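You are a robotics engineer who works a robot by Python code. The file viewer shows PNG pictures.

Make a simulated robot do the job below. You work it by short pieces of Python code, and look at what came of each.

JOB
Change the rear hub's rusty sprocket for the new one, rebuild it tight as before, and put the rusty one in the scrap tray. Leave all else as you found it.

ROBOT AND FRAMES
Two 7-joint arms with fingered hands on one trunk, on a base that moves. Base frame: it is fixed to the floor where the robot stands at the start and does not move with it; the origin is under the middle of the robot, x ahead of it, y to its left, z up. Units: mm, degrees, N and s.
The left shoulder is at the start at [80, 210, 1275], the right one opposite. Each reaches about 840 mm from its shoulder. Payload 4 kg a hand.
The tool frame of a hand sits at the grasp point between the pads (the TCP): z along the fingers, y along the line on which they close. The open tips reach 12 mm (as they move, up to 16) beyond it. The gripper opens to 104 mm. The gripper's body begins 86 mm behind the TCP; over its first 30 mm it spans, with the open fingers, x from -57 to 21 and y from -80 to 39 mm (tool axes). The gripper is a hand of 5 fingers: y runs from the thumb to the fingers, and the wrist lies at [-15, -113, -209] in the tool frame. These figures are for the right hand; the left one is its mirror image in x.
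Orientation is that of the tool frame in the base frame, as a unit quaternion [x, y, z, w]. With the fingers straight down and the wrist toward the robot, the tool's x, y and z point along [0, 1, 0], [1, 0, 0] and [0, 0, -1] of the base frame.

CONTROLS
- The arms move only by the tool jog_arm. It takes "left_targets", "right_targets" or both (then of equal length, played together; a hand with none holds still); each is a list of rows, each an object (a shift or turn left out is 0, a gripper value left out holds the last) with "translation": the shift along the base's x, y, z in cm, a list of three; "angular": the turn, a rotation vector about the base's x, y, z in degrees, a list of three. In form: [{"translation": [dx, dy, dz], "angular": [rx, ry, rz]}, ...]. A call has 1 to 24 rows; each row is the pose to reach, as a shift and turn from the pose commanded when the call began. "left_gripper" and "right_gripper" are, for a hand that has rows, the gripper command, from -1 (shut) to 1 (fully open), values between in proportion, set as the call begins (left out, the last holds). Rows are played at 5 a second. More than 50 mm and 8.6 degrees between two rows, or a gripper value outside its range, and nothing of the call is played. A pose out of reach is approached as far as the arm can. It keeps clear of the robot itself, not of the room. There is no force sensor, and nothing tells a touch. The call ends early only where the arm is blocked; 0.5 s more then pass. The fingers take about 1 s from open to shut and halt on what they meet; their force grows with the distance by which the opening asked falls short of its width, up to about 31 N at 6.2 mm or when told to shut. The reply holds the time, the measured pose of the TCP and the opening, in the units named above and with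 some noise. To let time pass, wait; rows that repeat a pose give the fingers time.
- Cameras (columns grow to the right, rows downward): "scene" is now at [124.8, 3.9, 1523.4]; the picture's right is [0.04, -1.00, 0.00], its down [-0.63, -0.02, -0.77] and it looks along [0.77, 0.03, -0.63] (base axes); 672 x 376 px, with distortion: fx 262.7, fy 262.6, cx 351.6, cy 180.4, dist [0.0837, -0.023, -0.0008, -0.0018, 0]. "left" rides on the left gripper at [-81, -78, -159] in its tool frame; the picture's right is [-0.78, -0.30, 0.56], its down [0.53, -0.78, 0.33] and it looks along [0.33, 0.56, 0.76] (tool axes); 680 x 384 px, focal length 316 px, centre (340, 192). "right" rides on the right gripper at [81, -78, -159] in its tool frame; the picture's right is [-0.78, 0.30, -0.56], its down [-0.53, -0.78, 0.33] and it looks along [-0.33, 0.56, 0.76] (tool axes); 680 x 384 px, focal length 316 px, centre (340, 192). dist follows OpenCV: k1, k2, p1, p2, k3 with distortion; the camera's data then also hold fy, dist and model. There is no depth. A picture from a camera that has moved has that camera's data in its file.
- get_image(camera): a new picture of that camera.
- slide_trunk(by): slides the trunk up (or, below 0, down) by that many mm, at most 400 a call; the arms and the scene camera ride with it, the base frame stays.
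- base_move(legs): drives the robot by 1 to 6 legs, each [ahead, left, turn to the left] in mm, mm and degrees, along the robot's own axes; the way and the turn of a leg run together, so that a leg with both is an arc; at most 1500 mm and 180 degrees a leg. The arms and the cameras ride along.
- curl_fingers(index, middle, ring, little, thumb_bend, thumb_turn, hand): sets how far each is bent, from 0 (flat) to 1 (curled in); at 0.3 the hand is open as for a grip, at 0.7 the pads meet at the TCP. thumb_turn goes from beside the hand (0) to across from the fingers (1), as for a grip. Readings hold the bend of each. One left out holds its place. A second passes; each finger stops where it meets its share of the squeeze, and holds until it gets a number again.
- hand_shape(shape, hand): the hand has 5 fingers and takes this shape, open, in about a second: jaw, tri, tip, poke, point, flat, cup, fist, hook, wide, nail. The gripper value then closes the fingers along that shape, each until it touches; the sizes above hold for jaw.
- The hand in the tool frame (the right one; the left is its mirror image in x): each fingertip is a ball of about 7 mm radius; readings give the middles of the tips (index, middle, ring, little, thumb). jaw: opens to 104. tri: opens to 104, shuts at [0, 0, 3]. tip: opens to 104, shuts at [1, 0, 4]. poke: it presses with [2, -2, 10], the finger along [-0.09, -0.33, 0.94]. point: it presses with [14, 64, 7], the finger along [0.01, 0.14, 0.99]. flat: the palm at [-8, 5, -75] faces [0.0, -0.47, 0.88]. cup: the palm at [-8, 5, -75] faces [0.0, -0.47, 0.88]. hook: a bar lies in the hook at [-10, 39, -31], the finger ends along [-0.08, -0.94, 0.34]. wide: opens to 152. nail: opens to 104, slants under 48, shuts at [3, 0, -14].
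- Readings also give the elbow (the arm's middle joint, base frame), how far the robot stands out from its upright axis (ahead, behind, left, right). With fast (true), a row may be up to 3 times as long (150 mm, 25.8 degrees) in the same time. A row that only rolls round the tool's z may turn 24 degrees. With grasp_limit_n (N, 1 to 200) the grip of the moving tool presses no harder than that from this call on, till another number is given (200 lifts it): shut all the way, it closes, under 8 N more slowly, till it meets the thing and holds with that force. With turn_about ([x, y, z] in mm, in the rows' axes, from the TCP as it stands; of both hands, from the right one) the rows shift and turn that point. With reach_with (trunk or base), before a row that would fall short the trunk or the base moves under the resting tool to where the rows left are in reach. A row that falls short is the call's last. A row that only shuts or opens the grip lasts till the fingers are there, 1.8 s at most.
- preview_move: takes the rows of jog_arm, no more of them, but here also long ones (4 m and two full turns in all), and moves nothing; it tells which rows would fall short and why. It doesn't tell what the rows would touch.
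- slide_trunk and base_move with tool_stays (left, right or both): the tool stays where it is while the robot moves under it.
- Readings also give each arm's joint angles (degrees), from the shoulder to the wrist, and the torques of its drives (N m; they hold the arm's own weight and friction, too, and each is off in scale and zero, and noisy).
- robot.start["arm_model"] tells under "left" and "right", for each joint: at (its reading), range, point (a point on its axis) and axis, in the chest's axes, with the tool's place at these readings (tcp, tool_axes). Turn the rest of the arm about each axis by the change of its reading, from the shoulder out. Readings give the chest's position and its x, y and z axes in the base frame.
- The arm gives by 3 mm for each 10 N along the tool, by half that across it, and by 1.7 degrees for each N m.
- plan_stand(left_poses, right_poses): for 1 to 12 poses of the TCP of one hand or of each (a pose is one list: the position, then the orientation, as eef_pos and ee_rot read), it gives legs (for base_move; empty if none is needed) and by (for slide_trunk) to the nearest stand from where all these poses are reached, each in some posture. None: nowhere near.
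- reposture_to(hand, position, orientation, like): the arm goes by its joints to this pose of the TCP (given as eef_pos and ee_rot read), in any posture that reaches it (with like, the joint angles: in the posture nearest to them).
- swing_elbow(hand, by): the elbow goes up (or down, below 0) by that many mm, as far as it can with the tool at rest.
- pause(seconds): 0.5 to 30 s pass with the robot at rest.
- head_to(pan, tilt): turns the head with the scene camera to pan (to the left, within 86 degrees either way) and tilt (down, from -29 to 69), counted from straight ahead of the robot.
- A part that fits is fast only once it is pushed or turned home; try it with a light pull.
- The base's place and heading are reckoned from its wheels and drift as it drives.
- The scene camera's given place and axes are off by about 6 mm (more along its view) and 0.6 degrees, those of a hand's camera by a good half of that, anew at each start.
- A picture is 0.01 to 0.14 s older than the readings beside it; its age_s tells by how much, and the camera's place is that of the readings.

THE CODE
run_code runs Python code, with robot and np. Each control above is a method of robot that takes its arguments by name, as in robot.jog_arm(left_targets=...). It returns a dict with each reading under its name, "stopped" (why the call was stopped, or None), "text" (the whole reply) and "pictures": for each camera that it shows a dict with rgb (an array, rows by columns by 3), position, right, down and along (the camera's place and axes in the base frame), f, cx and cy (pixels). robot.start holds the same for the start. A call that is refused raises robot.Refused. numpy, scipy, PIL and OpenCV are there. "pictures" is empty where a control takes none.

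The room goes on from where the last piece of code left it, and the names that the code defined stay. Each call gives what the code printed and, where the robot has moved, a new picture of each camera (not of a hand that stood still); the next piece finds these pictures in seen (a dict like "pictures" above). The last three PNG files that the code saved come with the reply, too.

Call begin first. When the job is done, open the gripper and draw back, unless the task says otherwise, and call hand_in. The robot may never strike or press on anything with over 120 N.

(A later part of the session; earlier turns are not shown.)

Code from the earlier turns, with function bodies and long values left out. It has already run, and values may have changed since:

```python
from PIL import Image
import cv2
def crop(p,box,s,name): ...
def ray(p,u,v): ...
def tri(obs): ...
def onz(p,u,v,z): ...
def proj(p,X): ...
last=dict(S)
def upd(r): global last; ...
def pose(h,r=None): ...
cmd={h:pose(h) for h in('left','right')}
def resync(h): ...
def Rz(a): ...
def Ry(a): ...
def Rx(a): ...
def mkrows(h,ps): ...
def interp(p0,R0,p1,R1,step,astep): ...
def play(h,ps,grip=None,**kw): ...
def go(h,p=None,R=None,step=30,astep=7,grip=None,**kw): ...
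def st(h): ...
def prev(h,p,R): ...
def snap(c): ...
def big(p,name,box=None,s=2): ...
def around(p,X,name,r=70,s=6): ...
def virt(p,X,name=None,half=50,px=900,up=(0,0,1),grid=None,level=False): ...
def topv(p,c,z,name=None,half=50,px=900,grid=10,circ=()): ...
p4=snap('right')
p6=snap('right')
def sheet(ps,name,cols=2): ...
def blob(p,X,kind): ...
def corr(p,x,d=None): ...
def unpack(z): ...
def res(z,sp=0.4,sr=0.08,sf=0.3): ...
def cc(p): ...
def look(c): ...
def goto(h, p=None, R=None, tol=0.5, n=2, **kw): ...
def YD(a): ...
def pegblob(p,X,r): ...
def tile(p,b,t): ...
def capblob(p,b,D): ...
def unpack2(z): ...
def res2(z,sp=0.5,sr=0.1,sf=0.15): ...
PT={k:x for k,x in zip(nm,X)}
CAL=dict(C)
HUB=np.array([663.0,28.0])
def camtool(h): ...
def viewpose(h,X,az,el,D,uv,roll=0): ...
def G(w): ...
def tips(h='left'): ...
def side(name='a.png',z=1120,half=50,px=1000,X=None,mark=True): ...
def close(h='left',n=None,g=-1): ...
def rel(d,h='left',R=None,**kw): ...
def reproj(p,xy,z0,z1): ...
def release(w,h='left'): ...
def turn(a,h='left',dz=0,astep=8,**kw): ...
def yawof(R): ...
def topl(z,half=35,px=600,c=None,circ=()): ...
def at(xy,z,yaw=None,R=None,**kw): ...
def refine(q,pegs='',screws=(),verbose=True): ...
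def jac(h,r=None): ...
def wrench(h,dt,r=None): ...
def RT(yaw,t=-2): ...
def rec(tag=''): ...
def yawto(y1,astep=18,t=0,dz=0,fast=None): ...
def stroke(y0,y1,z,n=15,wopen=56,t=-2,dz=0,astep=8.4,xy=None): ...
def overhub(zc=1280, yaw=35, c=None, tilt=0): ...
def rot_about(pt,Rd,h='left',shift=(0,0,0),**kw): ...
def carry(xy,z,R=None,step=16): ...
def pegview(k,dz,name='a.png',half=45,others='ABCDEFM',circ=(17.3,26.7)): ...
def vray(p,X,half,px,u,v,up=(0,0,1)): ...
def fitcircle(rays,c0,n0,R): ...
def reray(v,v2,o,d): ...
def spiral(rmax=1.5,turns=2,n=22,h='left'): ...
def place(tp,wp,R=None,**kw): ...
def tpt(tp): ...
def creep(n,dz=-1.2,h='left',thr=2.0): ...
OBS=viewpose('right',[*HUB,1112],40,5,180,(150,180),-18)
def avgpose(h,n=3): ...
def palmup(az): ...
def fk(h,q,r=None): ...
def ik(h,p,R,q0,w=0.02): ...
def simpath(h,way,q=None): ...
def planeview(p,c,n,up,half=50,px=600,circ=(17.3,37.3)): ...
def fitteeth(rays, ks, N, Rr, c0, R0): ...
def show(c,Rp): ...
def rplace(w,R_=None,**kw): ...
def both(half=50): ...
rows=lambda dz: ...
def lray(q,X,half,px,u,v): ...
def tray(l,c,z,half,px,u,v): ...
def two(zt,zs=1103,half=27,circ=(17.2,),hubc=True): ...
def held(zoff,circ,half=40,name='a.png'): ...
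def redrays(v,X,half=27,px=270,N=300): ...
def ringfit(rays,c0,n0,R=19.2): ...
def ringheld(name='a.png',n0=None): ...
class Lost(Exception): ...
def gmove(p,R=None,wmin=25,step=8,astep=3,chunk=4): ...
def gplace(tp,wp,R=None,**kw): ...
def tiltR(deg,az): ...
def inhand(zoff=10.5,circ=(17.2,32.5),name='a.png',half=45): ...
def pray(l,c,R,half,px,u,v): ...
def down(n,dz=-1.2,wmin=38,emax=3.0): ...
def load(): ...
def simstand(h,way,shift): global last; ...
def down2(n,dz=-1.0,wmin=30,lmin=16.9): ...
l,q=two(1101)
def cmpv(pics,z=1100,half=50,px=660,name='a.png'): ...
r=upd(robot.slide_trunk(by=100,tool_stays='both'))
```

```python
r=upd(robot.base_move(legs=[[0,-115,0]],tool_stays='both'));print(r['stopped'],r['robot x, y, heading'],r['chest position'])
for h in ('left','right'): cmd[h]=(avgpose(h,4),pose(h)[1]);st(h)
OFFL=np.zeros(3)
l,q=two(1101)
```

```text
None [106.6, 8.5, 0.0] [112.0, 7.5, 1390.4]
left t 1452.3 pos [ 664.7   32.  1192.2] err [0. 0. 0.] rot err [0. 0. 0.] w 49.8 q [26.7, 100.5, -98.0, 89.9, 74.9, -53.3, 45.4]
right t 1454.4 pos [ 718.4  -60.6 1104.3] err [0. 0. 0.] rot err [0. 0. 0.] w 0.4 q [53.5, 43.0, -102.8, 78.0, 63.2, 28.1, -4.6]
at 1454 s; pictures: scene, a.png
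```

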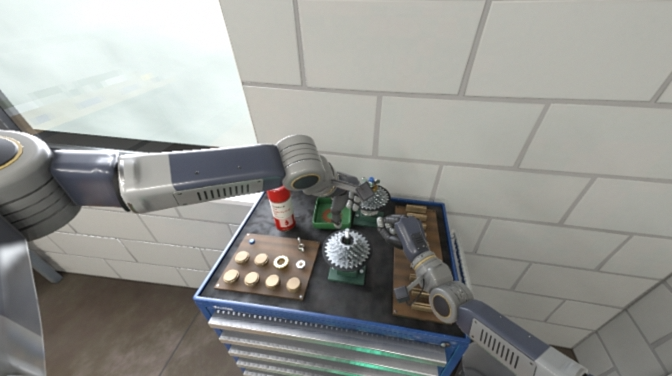

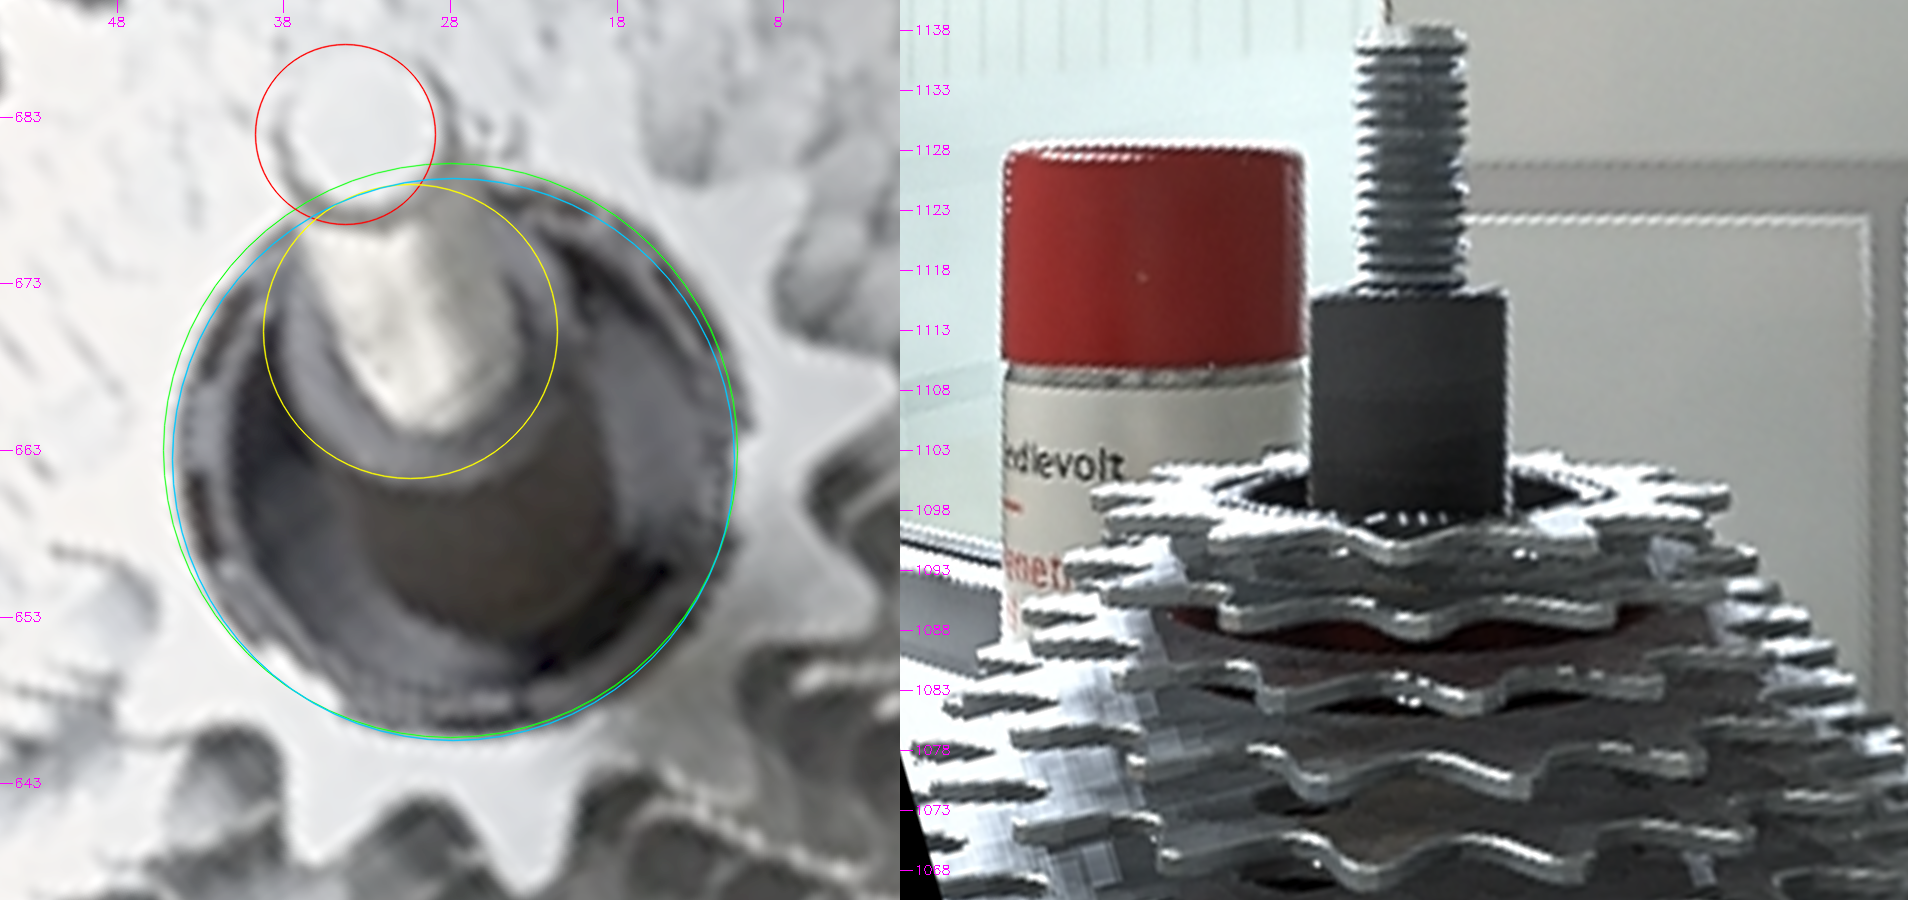

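```python
rel([0,0,-24],h='right',step=8)
qL=look('right')
cmpv([p4,qL],z=1092,half=42,px=980)
rel([0,0,24],h='right',step=8)
```

```text
[ 535.9   -4.2 1096. ] az -165.8
[ 528.9  -84.6 1101.8] az -140.0
at 1456 s; pictures: scene, a.png
```

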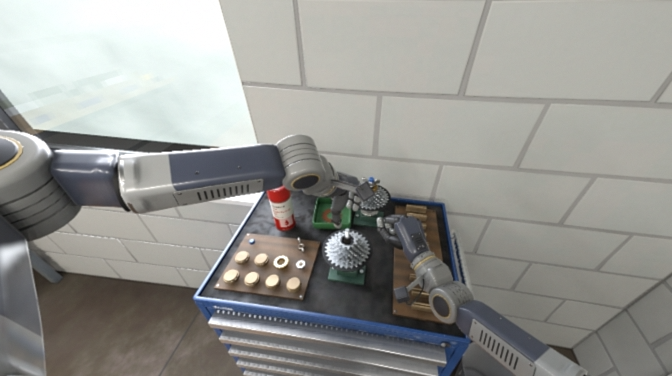

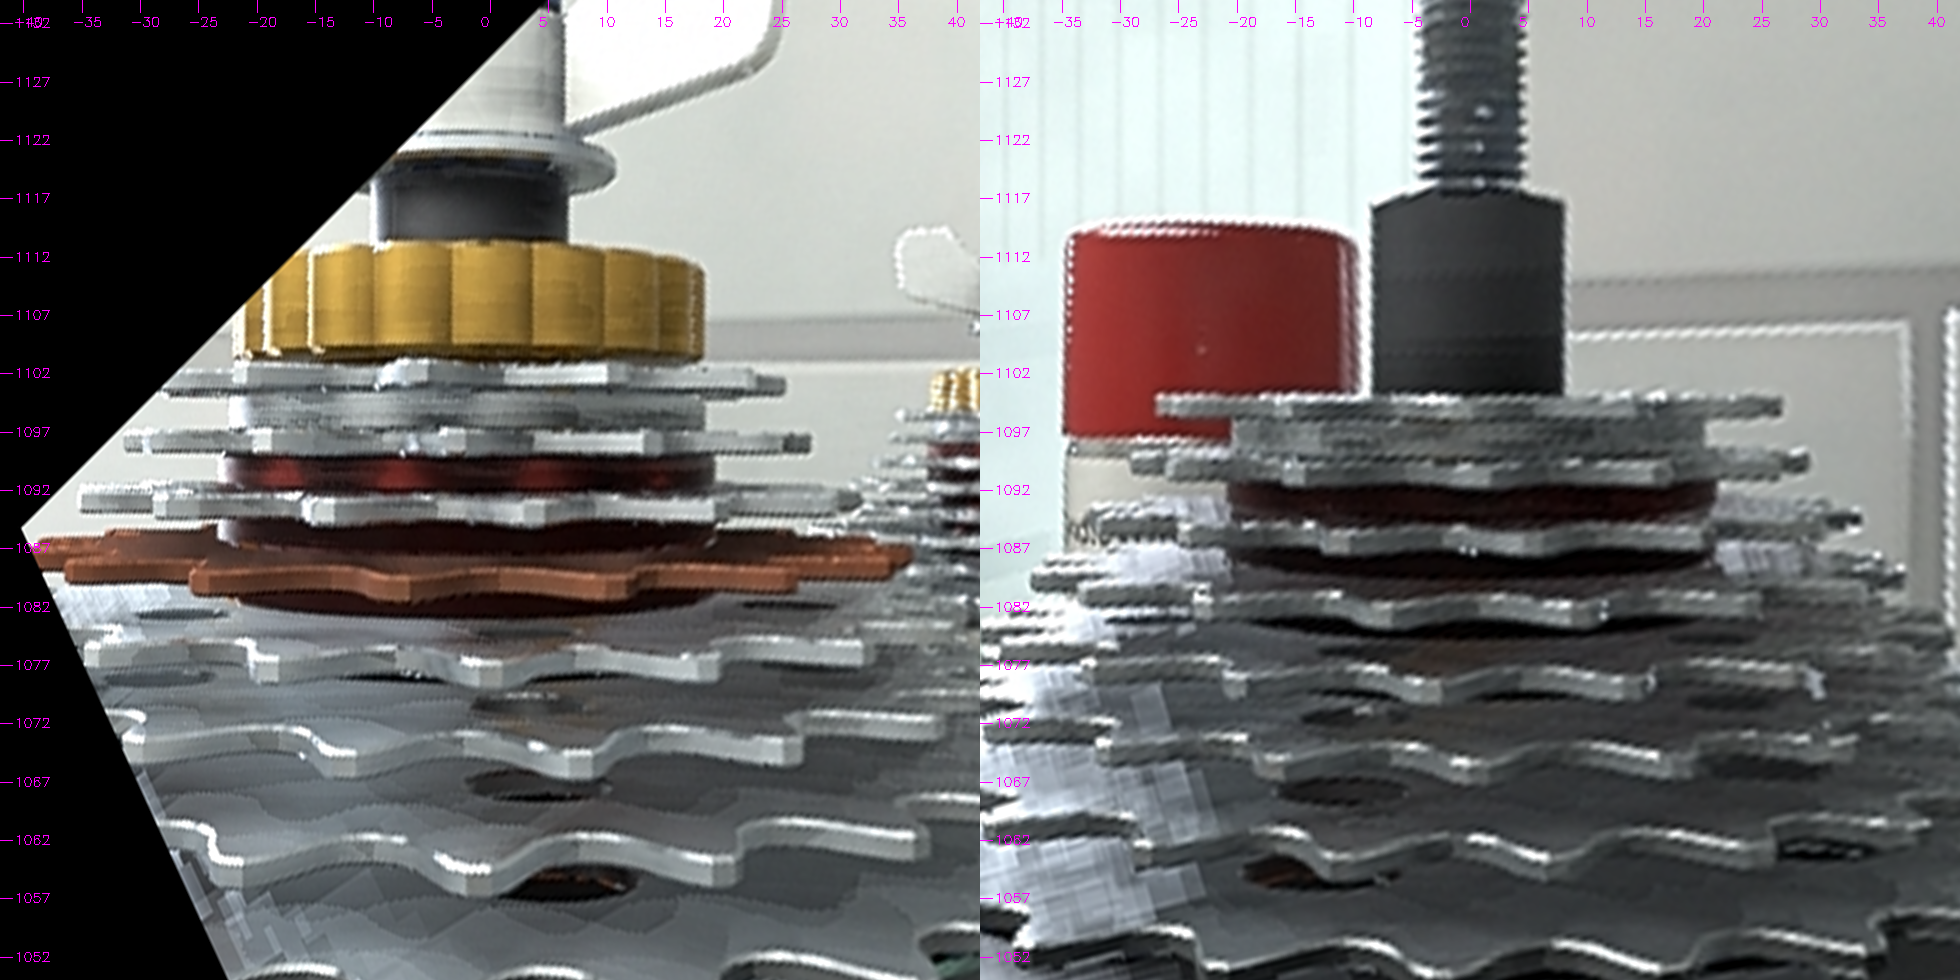

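```python
M=PT['M'][:2]
simpath('left',[([*M,1192],RT(39)),([*M,1040],RT(39)),([*M,980],RT(39)),([*M,1170],RT(39)),([*HUB,1170],RT(65)),([*HUB,1113],RT(65)),([*HUB,1113],RT(-115))])
```

```text
[ 677.  219. 1192.] err 0.0 [  35.  105. -103.   91.   65.  -81.  100.] elbow [ 414.  398. 1472.] wrist [ 574.  155. 1397.]
[ 677.  219. 1040.] err 0.0 [  30.   87. -118.   85.   48.  -71.  111.] elbow [ 438.  384. 1385.] wrist [ 574.  155. 1245.]
[677. 219. 980.] err 0.0 [  28.   79. -122.   78.   42.  -67.  114.] elbow [ 442.  371. 1347.] wrist [ 574.  155. 1185.]
[ 677.  219. 1170.] err 0.0 [  35.  102. -105.   91.   62.  -80.  102.] elbow [ 418.  398. 1457.] wrist [ 574.  155. 1375.]
[ 663.   28. 1170.] err 0.0 [  -7.   95. -103.   59.   71. -106.  127.] elbow [ 487.  200. 1424.] wrist [ 598.  -75. 1375.]
[ 663.   28. 1113.] err 0.0 [  -8.   89. -106.   57.   69. -101.  130.] elbow [ 488.  194. 1394.] wrist [ 598.  -75. 1318.]
[ 663.   28. 1113.] err 0.0 [ 11.  80. -84.  40. 118. -84. -90.] elbow [ 474.  292. 1336.] wrist [ 728.  131. 1318.]
at 1456 s; pictures: none, as the robot has not moved
```

```python
release(56)
at(M,1192,R=RT(39),step=25,astep=7)
at(M,1030,step=25)
st('left')
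l=look('left');l2,d=refine(l,'ABCDEF',())
a=topv(l2,M,977.5,half=45,px=900,grid=10,circ=(20,12));b=topv(l,M,977.5,half=45,px=900,grid=10,circ=(20,12))
Image.fromarray(np.hstack([a,b])).save('a.png')
```

```text
left t 1462.1 pos [ 676.4  217.  1029.3] err [-1.  -2.  -0.7] rot err [ 0.1  0.  -0.1] w 54.3 q [29.8, 85.9, -119.3, 84.2, 46.7, -70.4, 113.0]
refine ['A', 'B', 'E'] [ 1.11  1.2  -1.31  0.06 -0.05  0.89] rms 0.91
at 1462 s; pictures: scene, left, a.png
```

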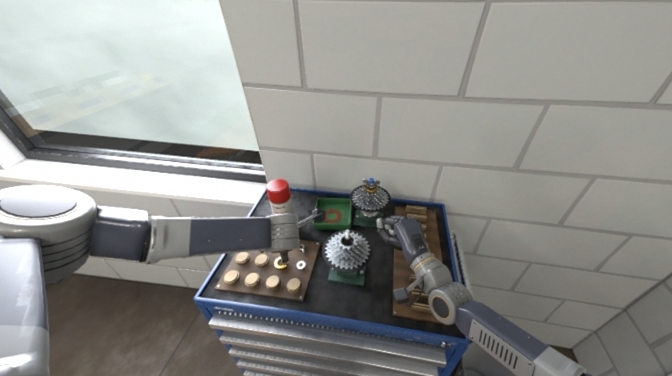

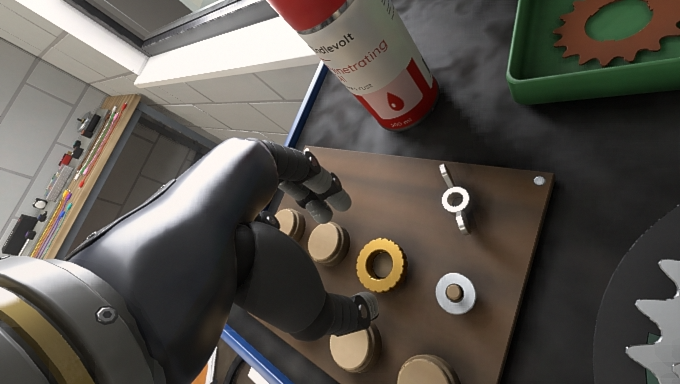

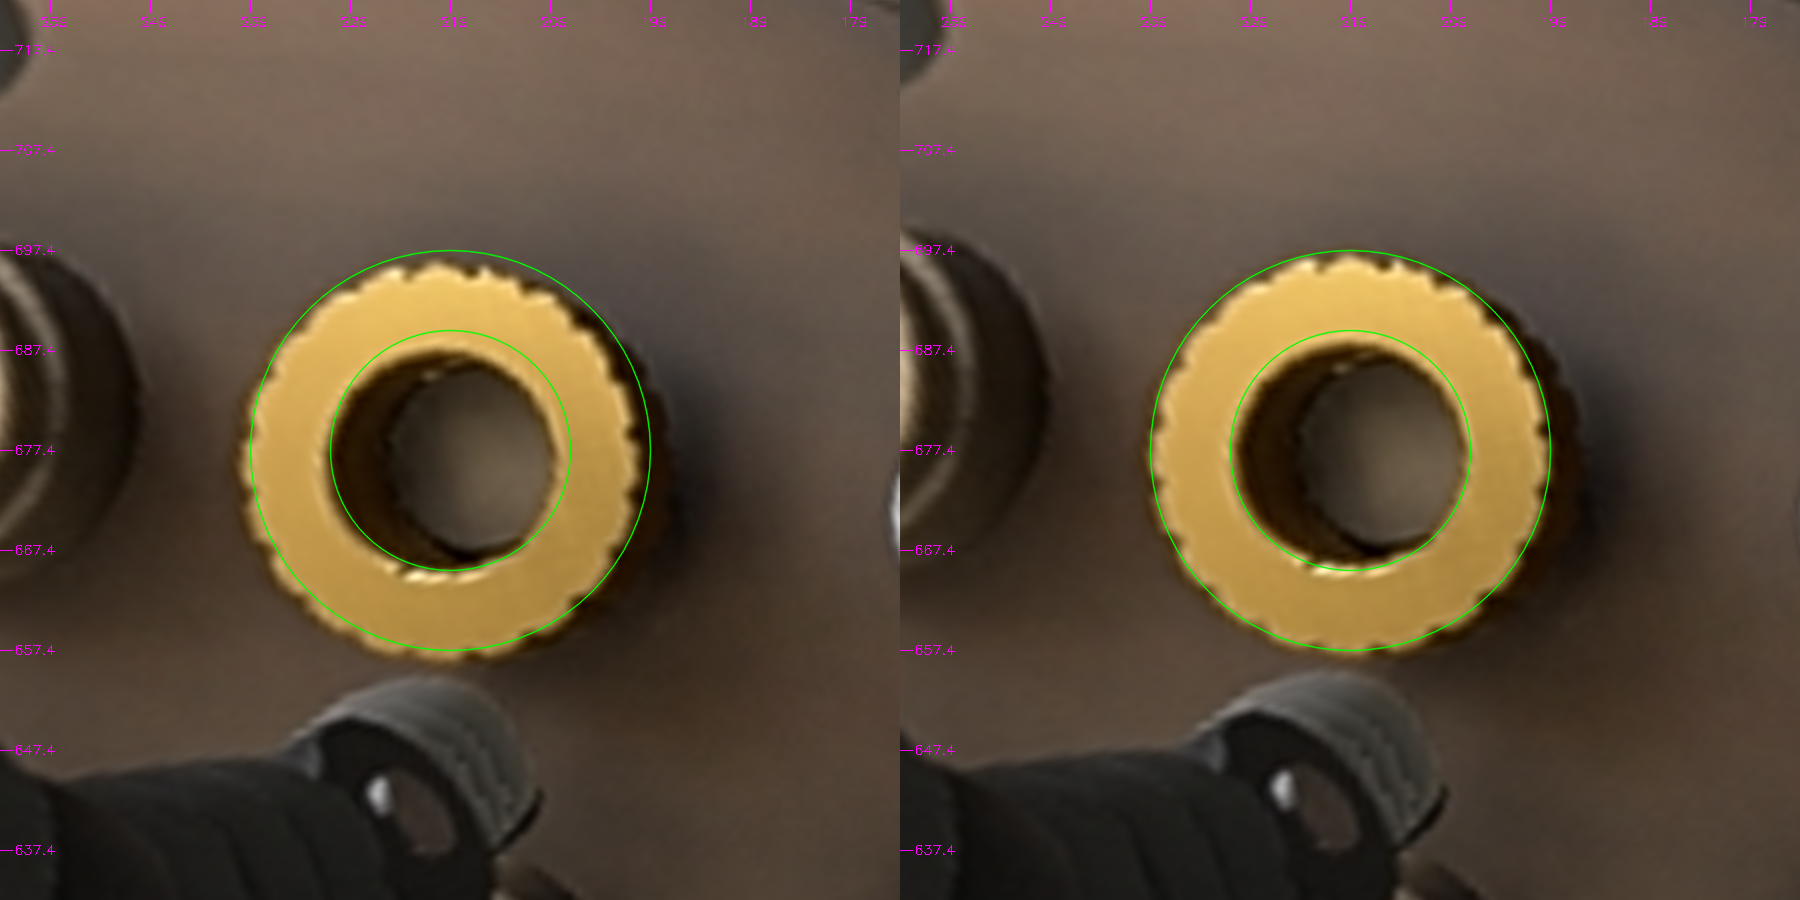

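```python
pa=avgpose('left',4);print(pa-cmd['left'][0])
OFFL=-(pa-cmd['left'][0])*0.8;print(OFFL)
MC=np.array([677.0,219.2])
at(MC,995,step=10);rec();print(load())
at(MC,982,step=5);rec();print(load())
at(MC,979,step=2);rec();print(load())
close('left',12);rec();print(load())
l,c=inhand(zoff=1.0,circ=(12,20),half=40)
```

```text
[-0.89 -1.9  -0.33]
[0.71 1.52 0.26]
 39.0 err [-1.2  0.1  0.1] rerr -0.1 tq [0.13, 12.03, 4.3, 0.97, -1.0, -0.38, 0.31] [[-8.8, 33.9, 3.3], [8.3, 34.7, 4.0], [-0.5, -36.6, 3.1]]
15.569999999999999
 39.0 err [0.1 1.4 1.7] rerr 0.2 tq [0.03, 12.03, 3.85, 0.98, -0.94, -0.23, 0.25] [[-8.8, 33.9, 3.3], [8.3, 34.7, 4.0], [-0.5, -36.6, 3.1]]
15.419999999999998
 39.0 err [-1.7  1.2  2.2] rerr 0.2 tq [0.29, 10.98, 3.63, 1.12, -0.64, -0.17, 0.15] [[-8.8, 33.9, 3.3], [8.3, 34.7, 4.0], [-0.5, -36.6, 3.1]]
14.27
closed w 33.0 tips [[-8.5, 21.7, 4.2], [9.1, 20.1, 3.0]] [0.1, -27.0, 2.3]
 39.0 err [0.1 0.2 1.6] rerr 0.2 tq [0.03, 10.66, 3.39, 2.02, -0.4, -0.18, 0.17] [[-8.5, 21.7, 4.2], [9.1, 20.1, 3.0], [0.1, -27.0, 2.3]]
13.690000000000001
plane centre [677.1 219.4 979.6]
at 1470 s; pictures: scene, left, a.png
```

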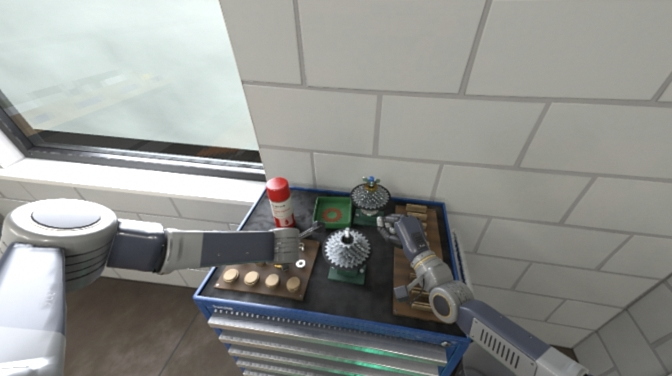

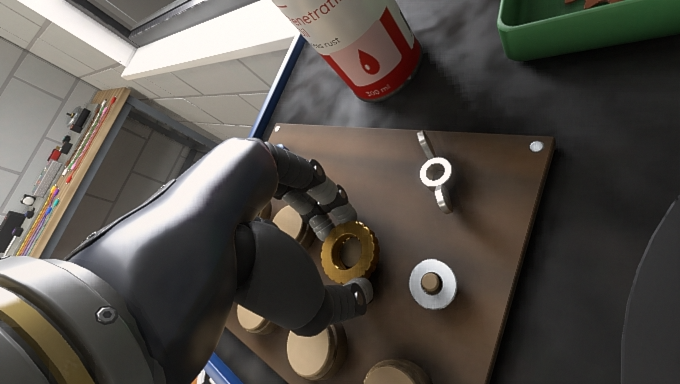

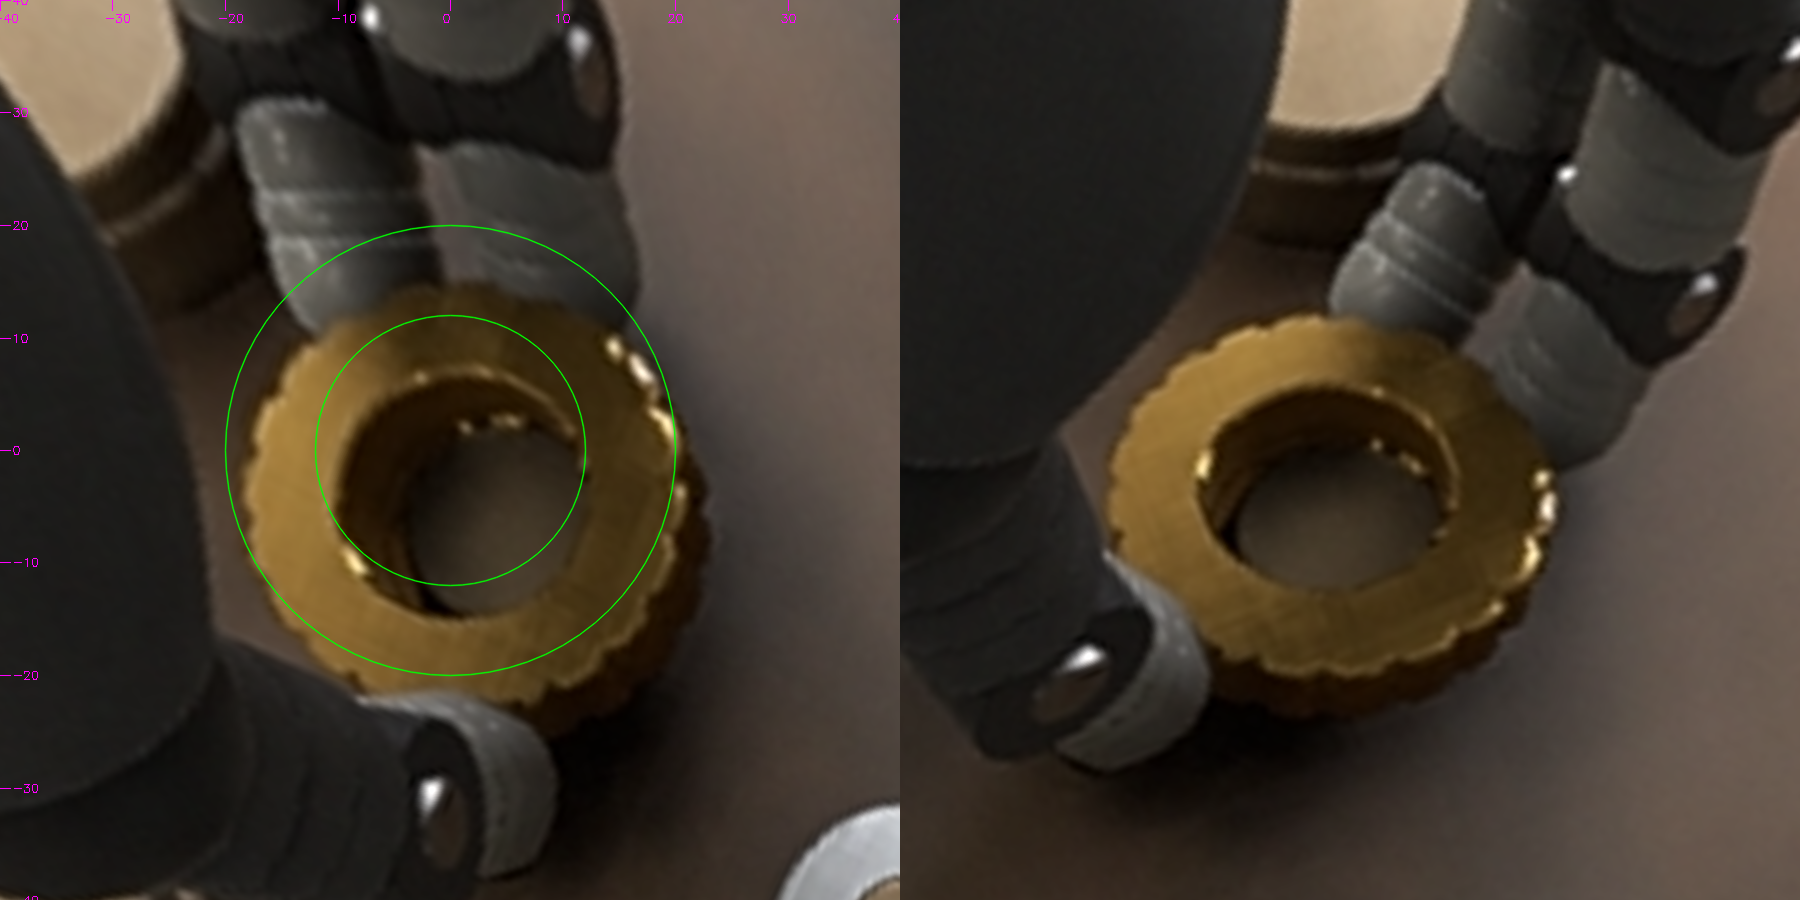

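```python
p0=cmd['left'][0].copy()
for i in range(4):
    rel([0,0,2]);rec();print(last['left_width'],load())
p0,R0=cmd['left']
play('left',[(p0+[0,0,3*(i%2)],R0) for i in range(1,9)]);upd(robot.pause(seconds=2));rec();print(last['left_width'])
l,c=inhand(zoff=2.5,circ=(12,20),half=40)
```

```text
39.0 err [-0.6  1.8 -0.5] rerr 0.1 tq [0.44, 12.75, 3.88, 1.87, -0.83, -0.37, 0.3] [[-8.4, 20.3, 4.4], [9.1, 20.1, 3.0], [-0.1, -27.0, 2.1]]
32.8 15.889999999999999
 39.0 err [-1.6 -0.3 -0.5] rerr 0.1 tq [-0.55, 12.54, 4.45, 1.74, -0.76, -0.06, 0.19] [[-9.5, 22.8, 4.3], [9.1, 20.1, 3.0], [0.3, -27.2, 2.1]]
32.6 16.869999999999997
 39.0 err [-2.3  0.8 -0.3] rerr -0.1 tq [-0.38, 12.55, 4.5, 0.54, -0.86, -0.39, 0.16] [[-8.6, 20.8, 4.2], [9.1, 20.1, 3.0], [0.5, -27.5, 3.2]]
32.3 16.27
 39.0 err [-0.7  0.9  0.5] rerr -0.1 tq [0.37, 13.14, 4.09, 1.19, -0.87, -0.25, 0.19] [[-8.6, 20.8, 4.2], [9.1, 20.1, 3.0], [0.5, -27.5, 3.2]]
32.3 16.73
 39.0 err [-1.   0.1  0.7] rerr -0.1 tq [0.36, 12.67, 4.08, 1.01, -0.88, -0.34, 0.27] [[-8.6, 20.8, 4.2], [9.1, 20.1, 3.0], [0.5, -27.5, 3.2]]
32.3
plane centre [676.1 219.4 985.2]
at 1476 s; pictures: scene, left, a.png
```

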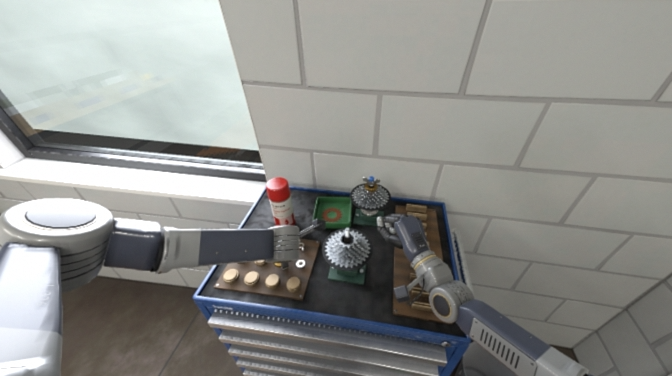

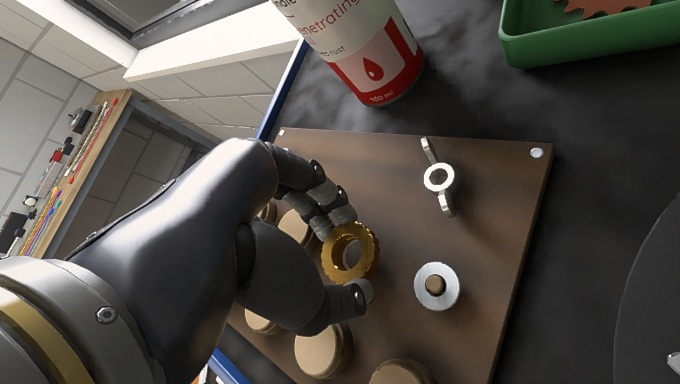

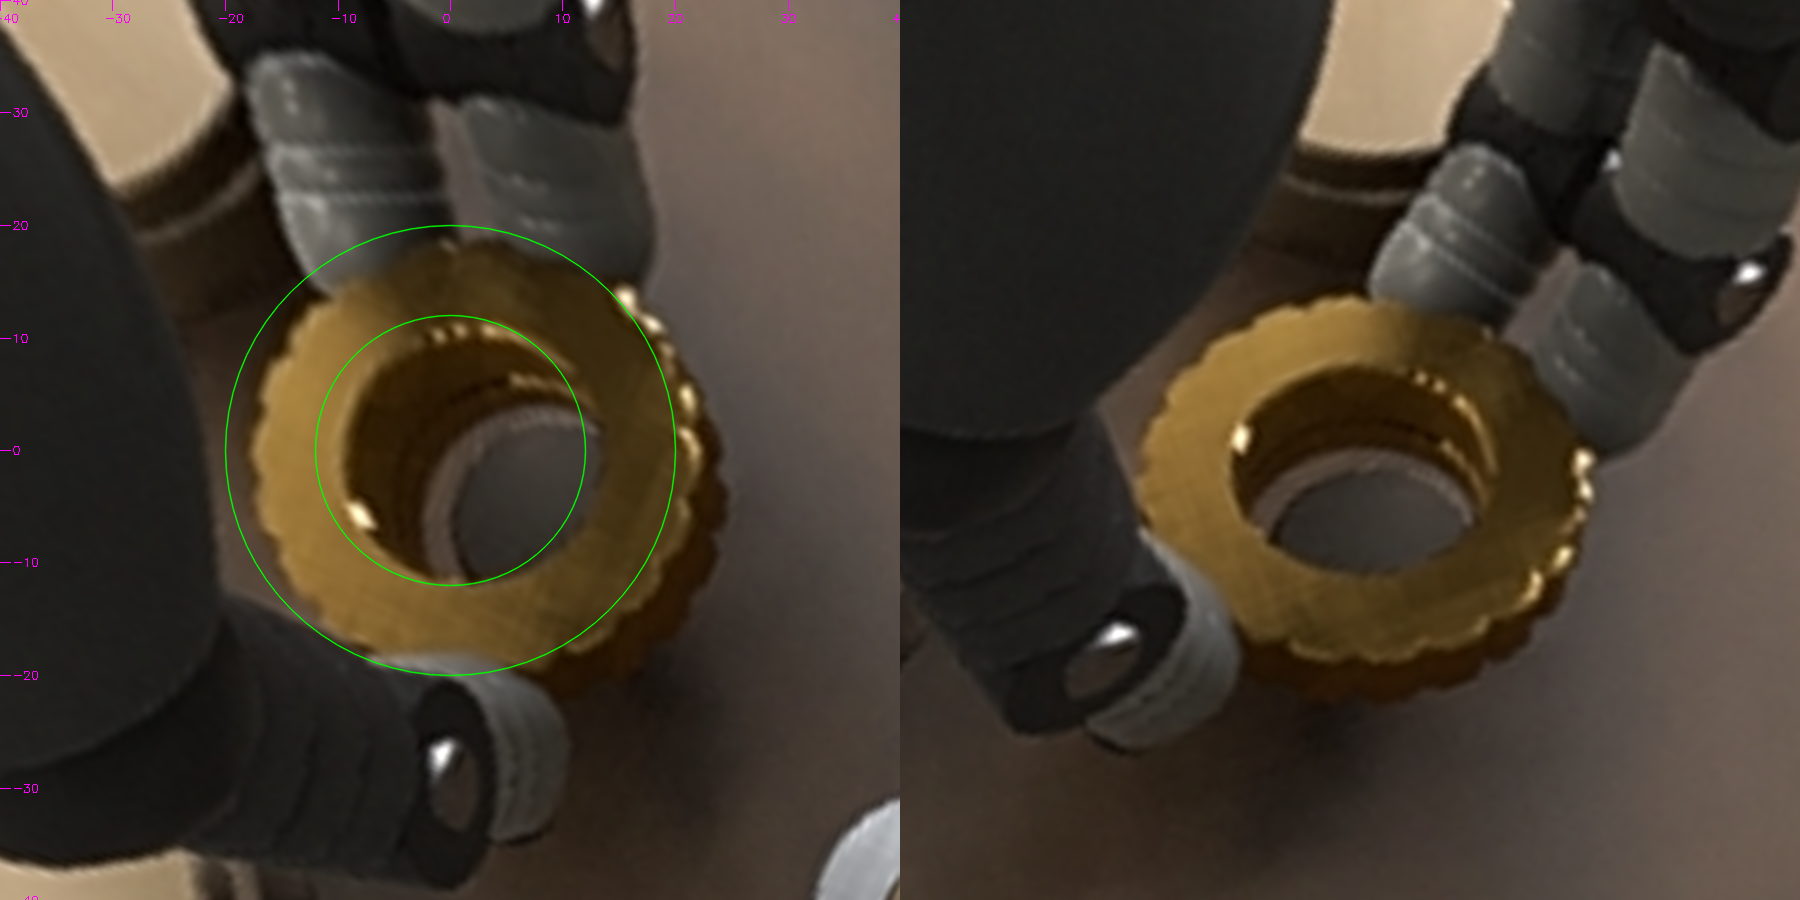

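```python
def toolpic(l):
    t,Mx=camtool('left');l=dict(l);l['position']=np.array(t);l['right']=Mx[:,0];l['down']=Mx[:,1];l['along']=Mx[:,2];return l
def inh(zs,circ,cxy=(0,0),half=32,px=640,l=None,name='a.png'):
    l=toolpic(look('left') if l is None else l)
    ims=[planeview(l,[cxy[0],cxy[1],z],[0,0,-1],[0,1,0],half=half,px=px,circ=circ) for z in zs]
    Image.fromarray(np.hstack(ims)).save(name);return l
lt=inh([-1,1,3],(11.5,20),cxy=(0,-2.7))
```

```text
at 1476 s; pictures: a.png
```

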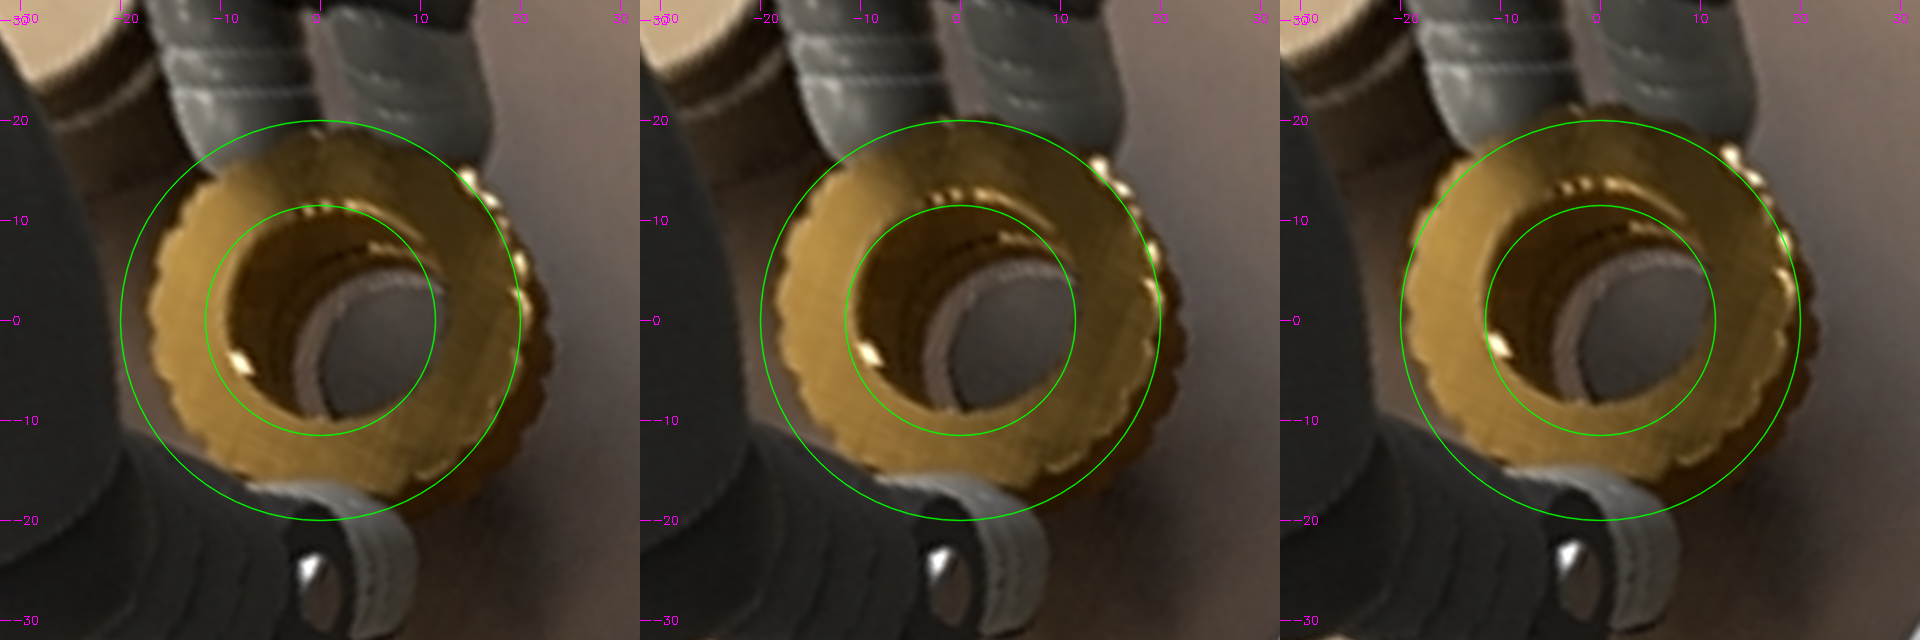

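```python
print(CAL)
def inh(zs,circ,cxy=(0,0),half=32,px=640,l=None,name='a.png',balls=True):
    l=cc(toolpic(snap('left'))) if l is None else l
    ims=[]
    for z in zs:
        im=planeview(l,[cxy[0],cxy[1],z],[0,0,-1],[0,1,0],half=half,px=px,circ=circ);s=px/2/half
        if balls:
            for t in np.array(last['left_fingertips'])[[0,1,4]]:
                o=l['position'];k=(z-o[2])/(t[2]-o[2]);c_=o+(t-o)*k
                cv2.circle(im,(int(px/2-(c_[0]-cxy[0])*s),int(px/2-(c_[1]-cxy[1])*s)),int(7*k*s),(255,255,0),1,cv2.LINE_AA)
        ims.append(im)
    Image.fromarray(np.hstack(ims)).save(name);return l
lt=inh([-1,1,3],(11.5,19.7),cxy=(0,-2.7))
```

```text
{'right': array([ 0.5 ,  1.64,  1.93,  0.12, -0.29, -0.36,  0.4 ]), 'left': array([ 1.77, -0.18, -4.67,  0.11, -0.2 , -0.13, -0.09])}
at 1476 s; pictures: a.png
```

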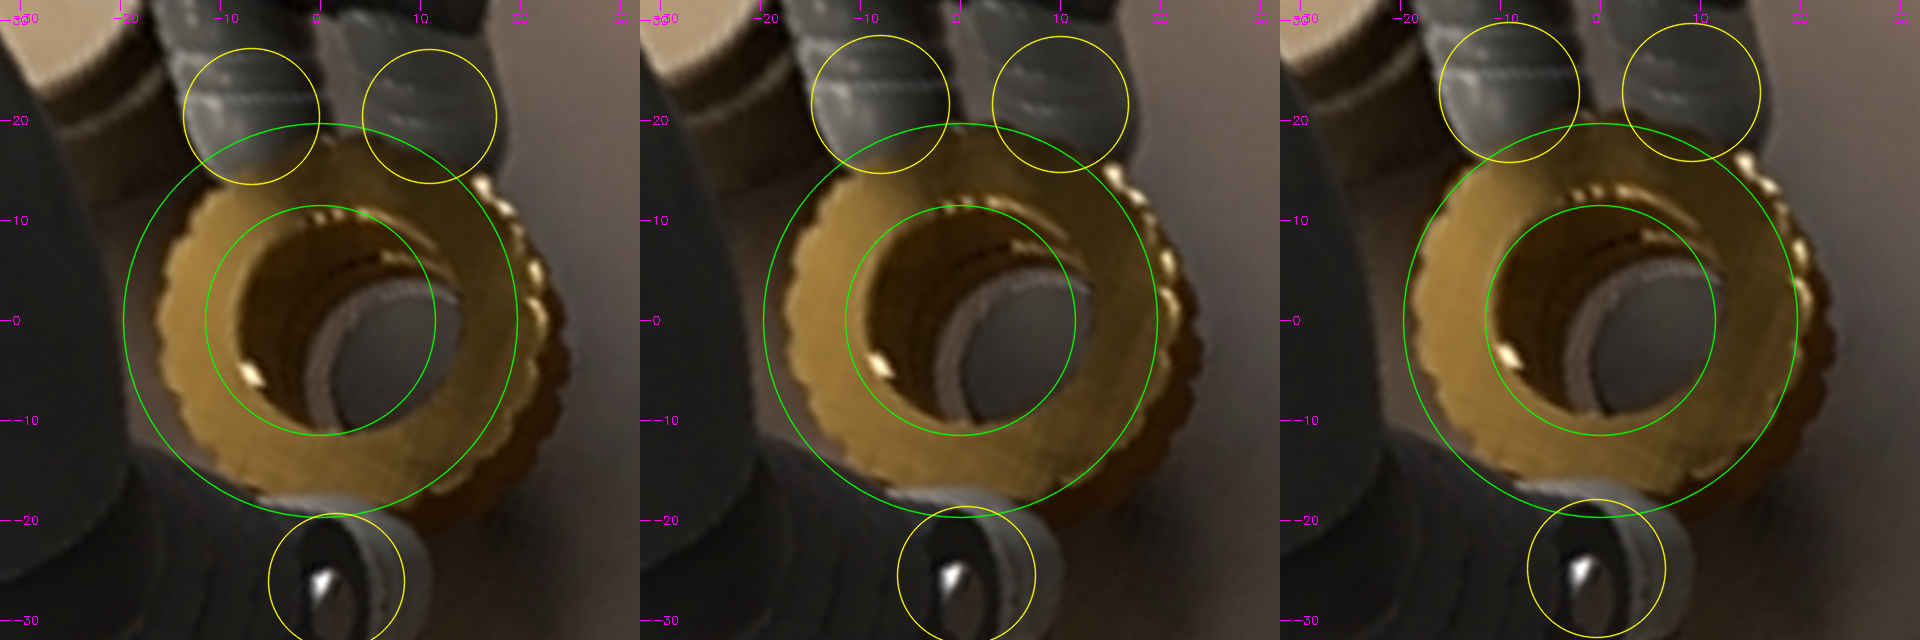

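```python
LP=np.array([-0.8,-2.0,2.0])
try:
    gmove([*MC,1015],wmin=28,step=6)
    gmove([*MC,1015],RT(-50),wmin=28,astep=6)
    print(last['left_width'],last['left_fingertips'])
    gmove([*MC,1172],wmin=28,step=10)
    print(last['left_width'])
    gplace(LP,[*HUB,1165],wmin=28,step=10)
    rec();print(last['left_width'],tpt(LP))
    l,q=two(tpt(LP)[2],zs=1140,half=30,circ=(11.5,19.7))
except Lost as e: print('LOST',e)
```

```text
32.5 [[-8.9, 21.4, 4.2], [8.9, 18.6, 3.0], [25.2, -4.0, -64.8], [37.0, -6.1, -70.0], [0.6, -28.6, 2.7]]
32.5
 -50.0 err [ 0.   0.8 -0.4] rerr -0.2 tq [0.24, 11.62, 2.92, 5.03, -0.09, -0.92, 0.25] [[-8.9, 21.4, 4.2], [8.9, 18.6, 3.0], [0.8, -27.4, 3.3]]
32.6 [ 663.1   28.8 1164.6]
at 1499 s; pictures: scene, left, a.png
```

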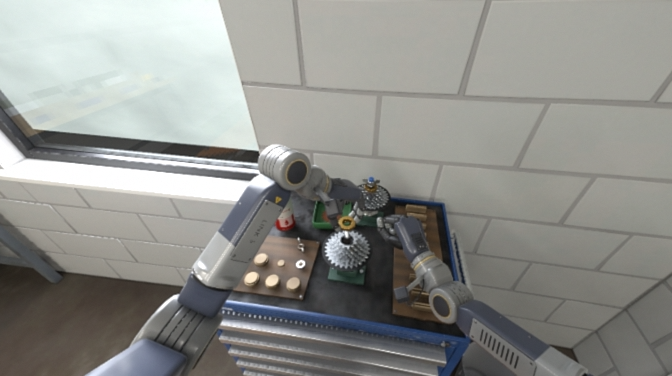

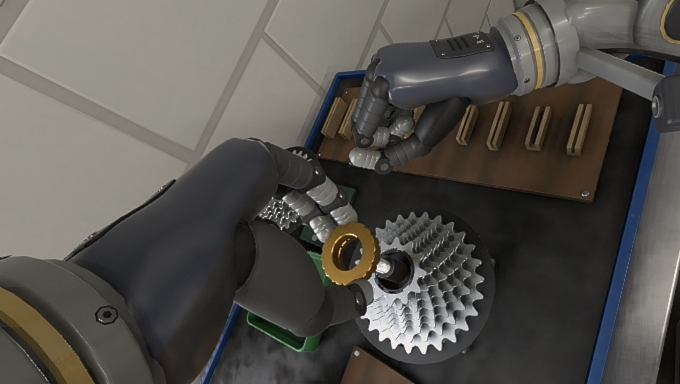

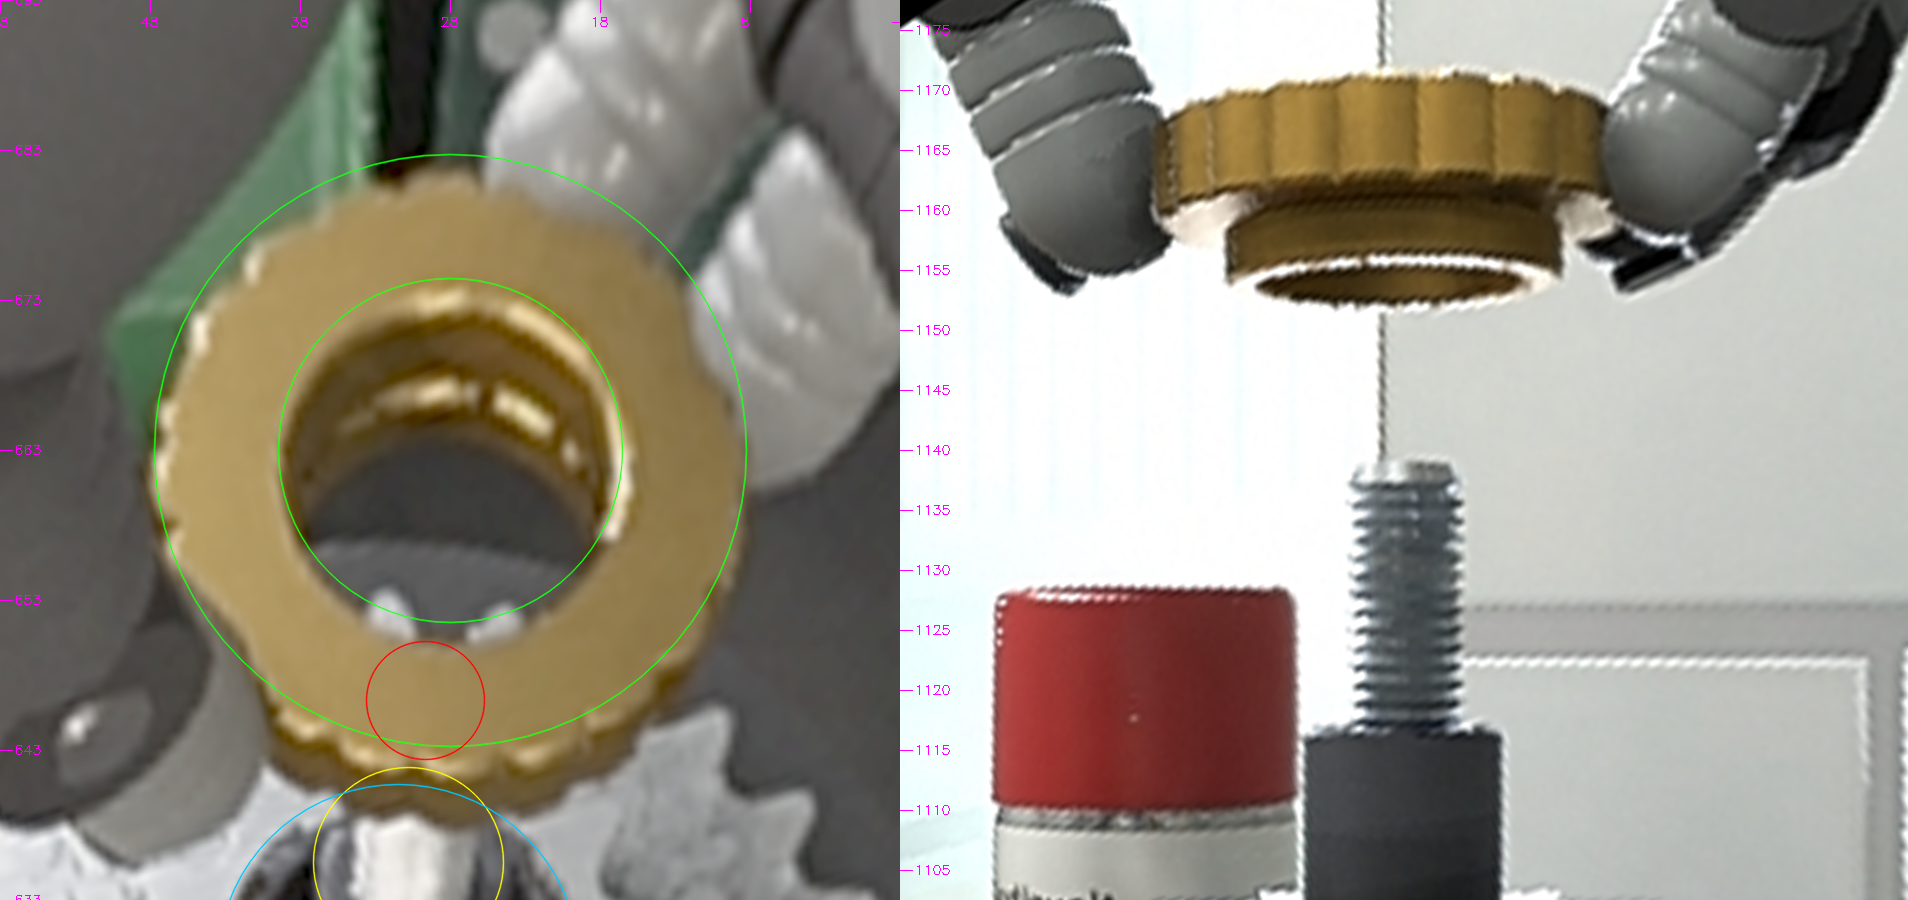

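```python
LP=np.array([-2.0,-3.0,-0.7])
try:
    gplace(LP,[*HUB,1156],wmin=28,step=4)
    gplace(LP,[*HUB,1138.5],wmin=28,step=3)
    rec();print(last['left_width'],tpt(LP))
    l,q=two(tpt(LP)[2],zs=1125,half=30,circ=(11.5,19.7))
except Lost as e: print('LOST',e)
```

```text
-50.0 err [-0.7 -0.2 -0. ] rerr -0.2 tq [0.51, 11.61, 2.79, 5.21, -0.07, -0.88, 0.22] [[-8.9, 21.4, 4.2], [8.9, 18.6, 3.0], [0.8, -27.4, 3.3]]
32.6 [ 662.3   27.8 1138.5]
at 1502 s; pictures: scene, left, a.png
```

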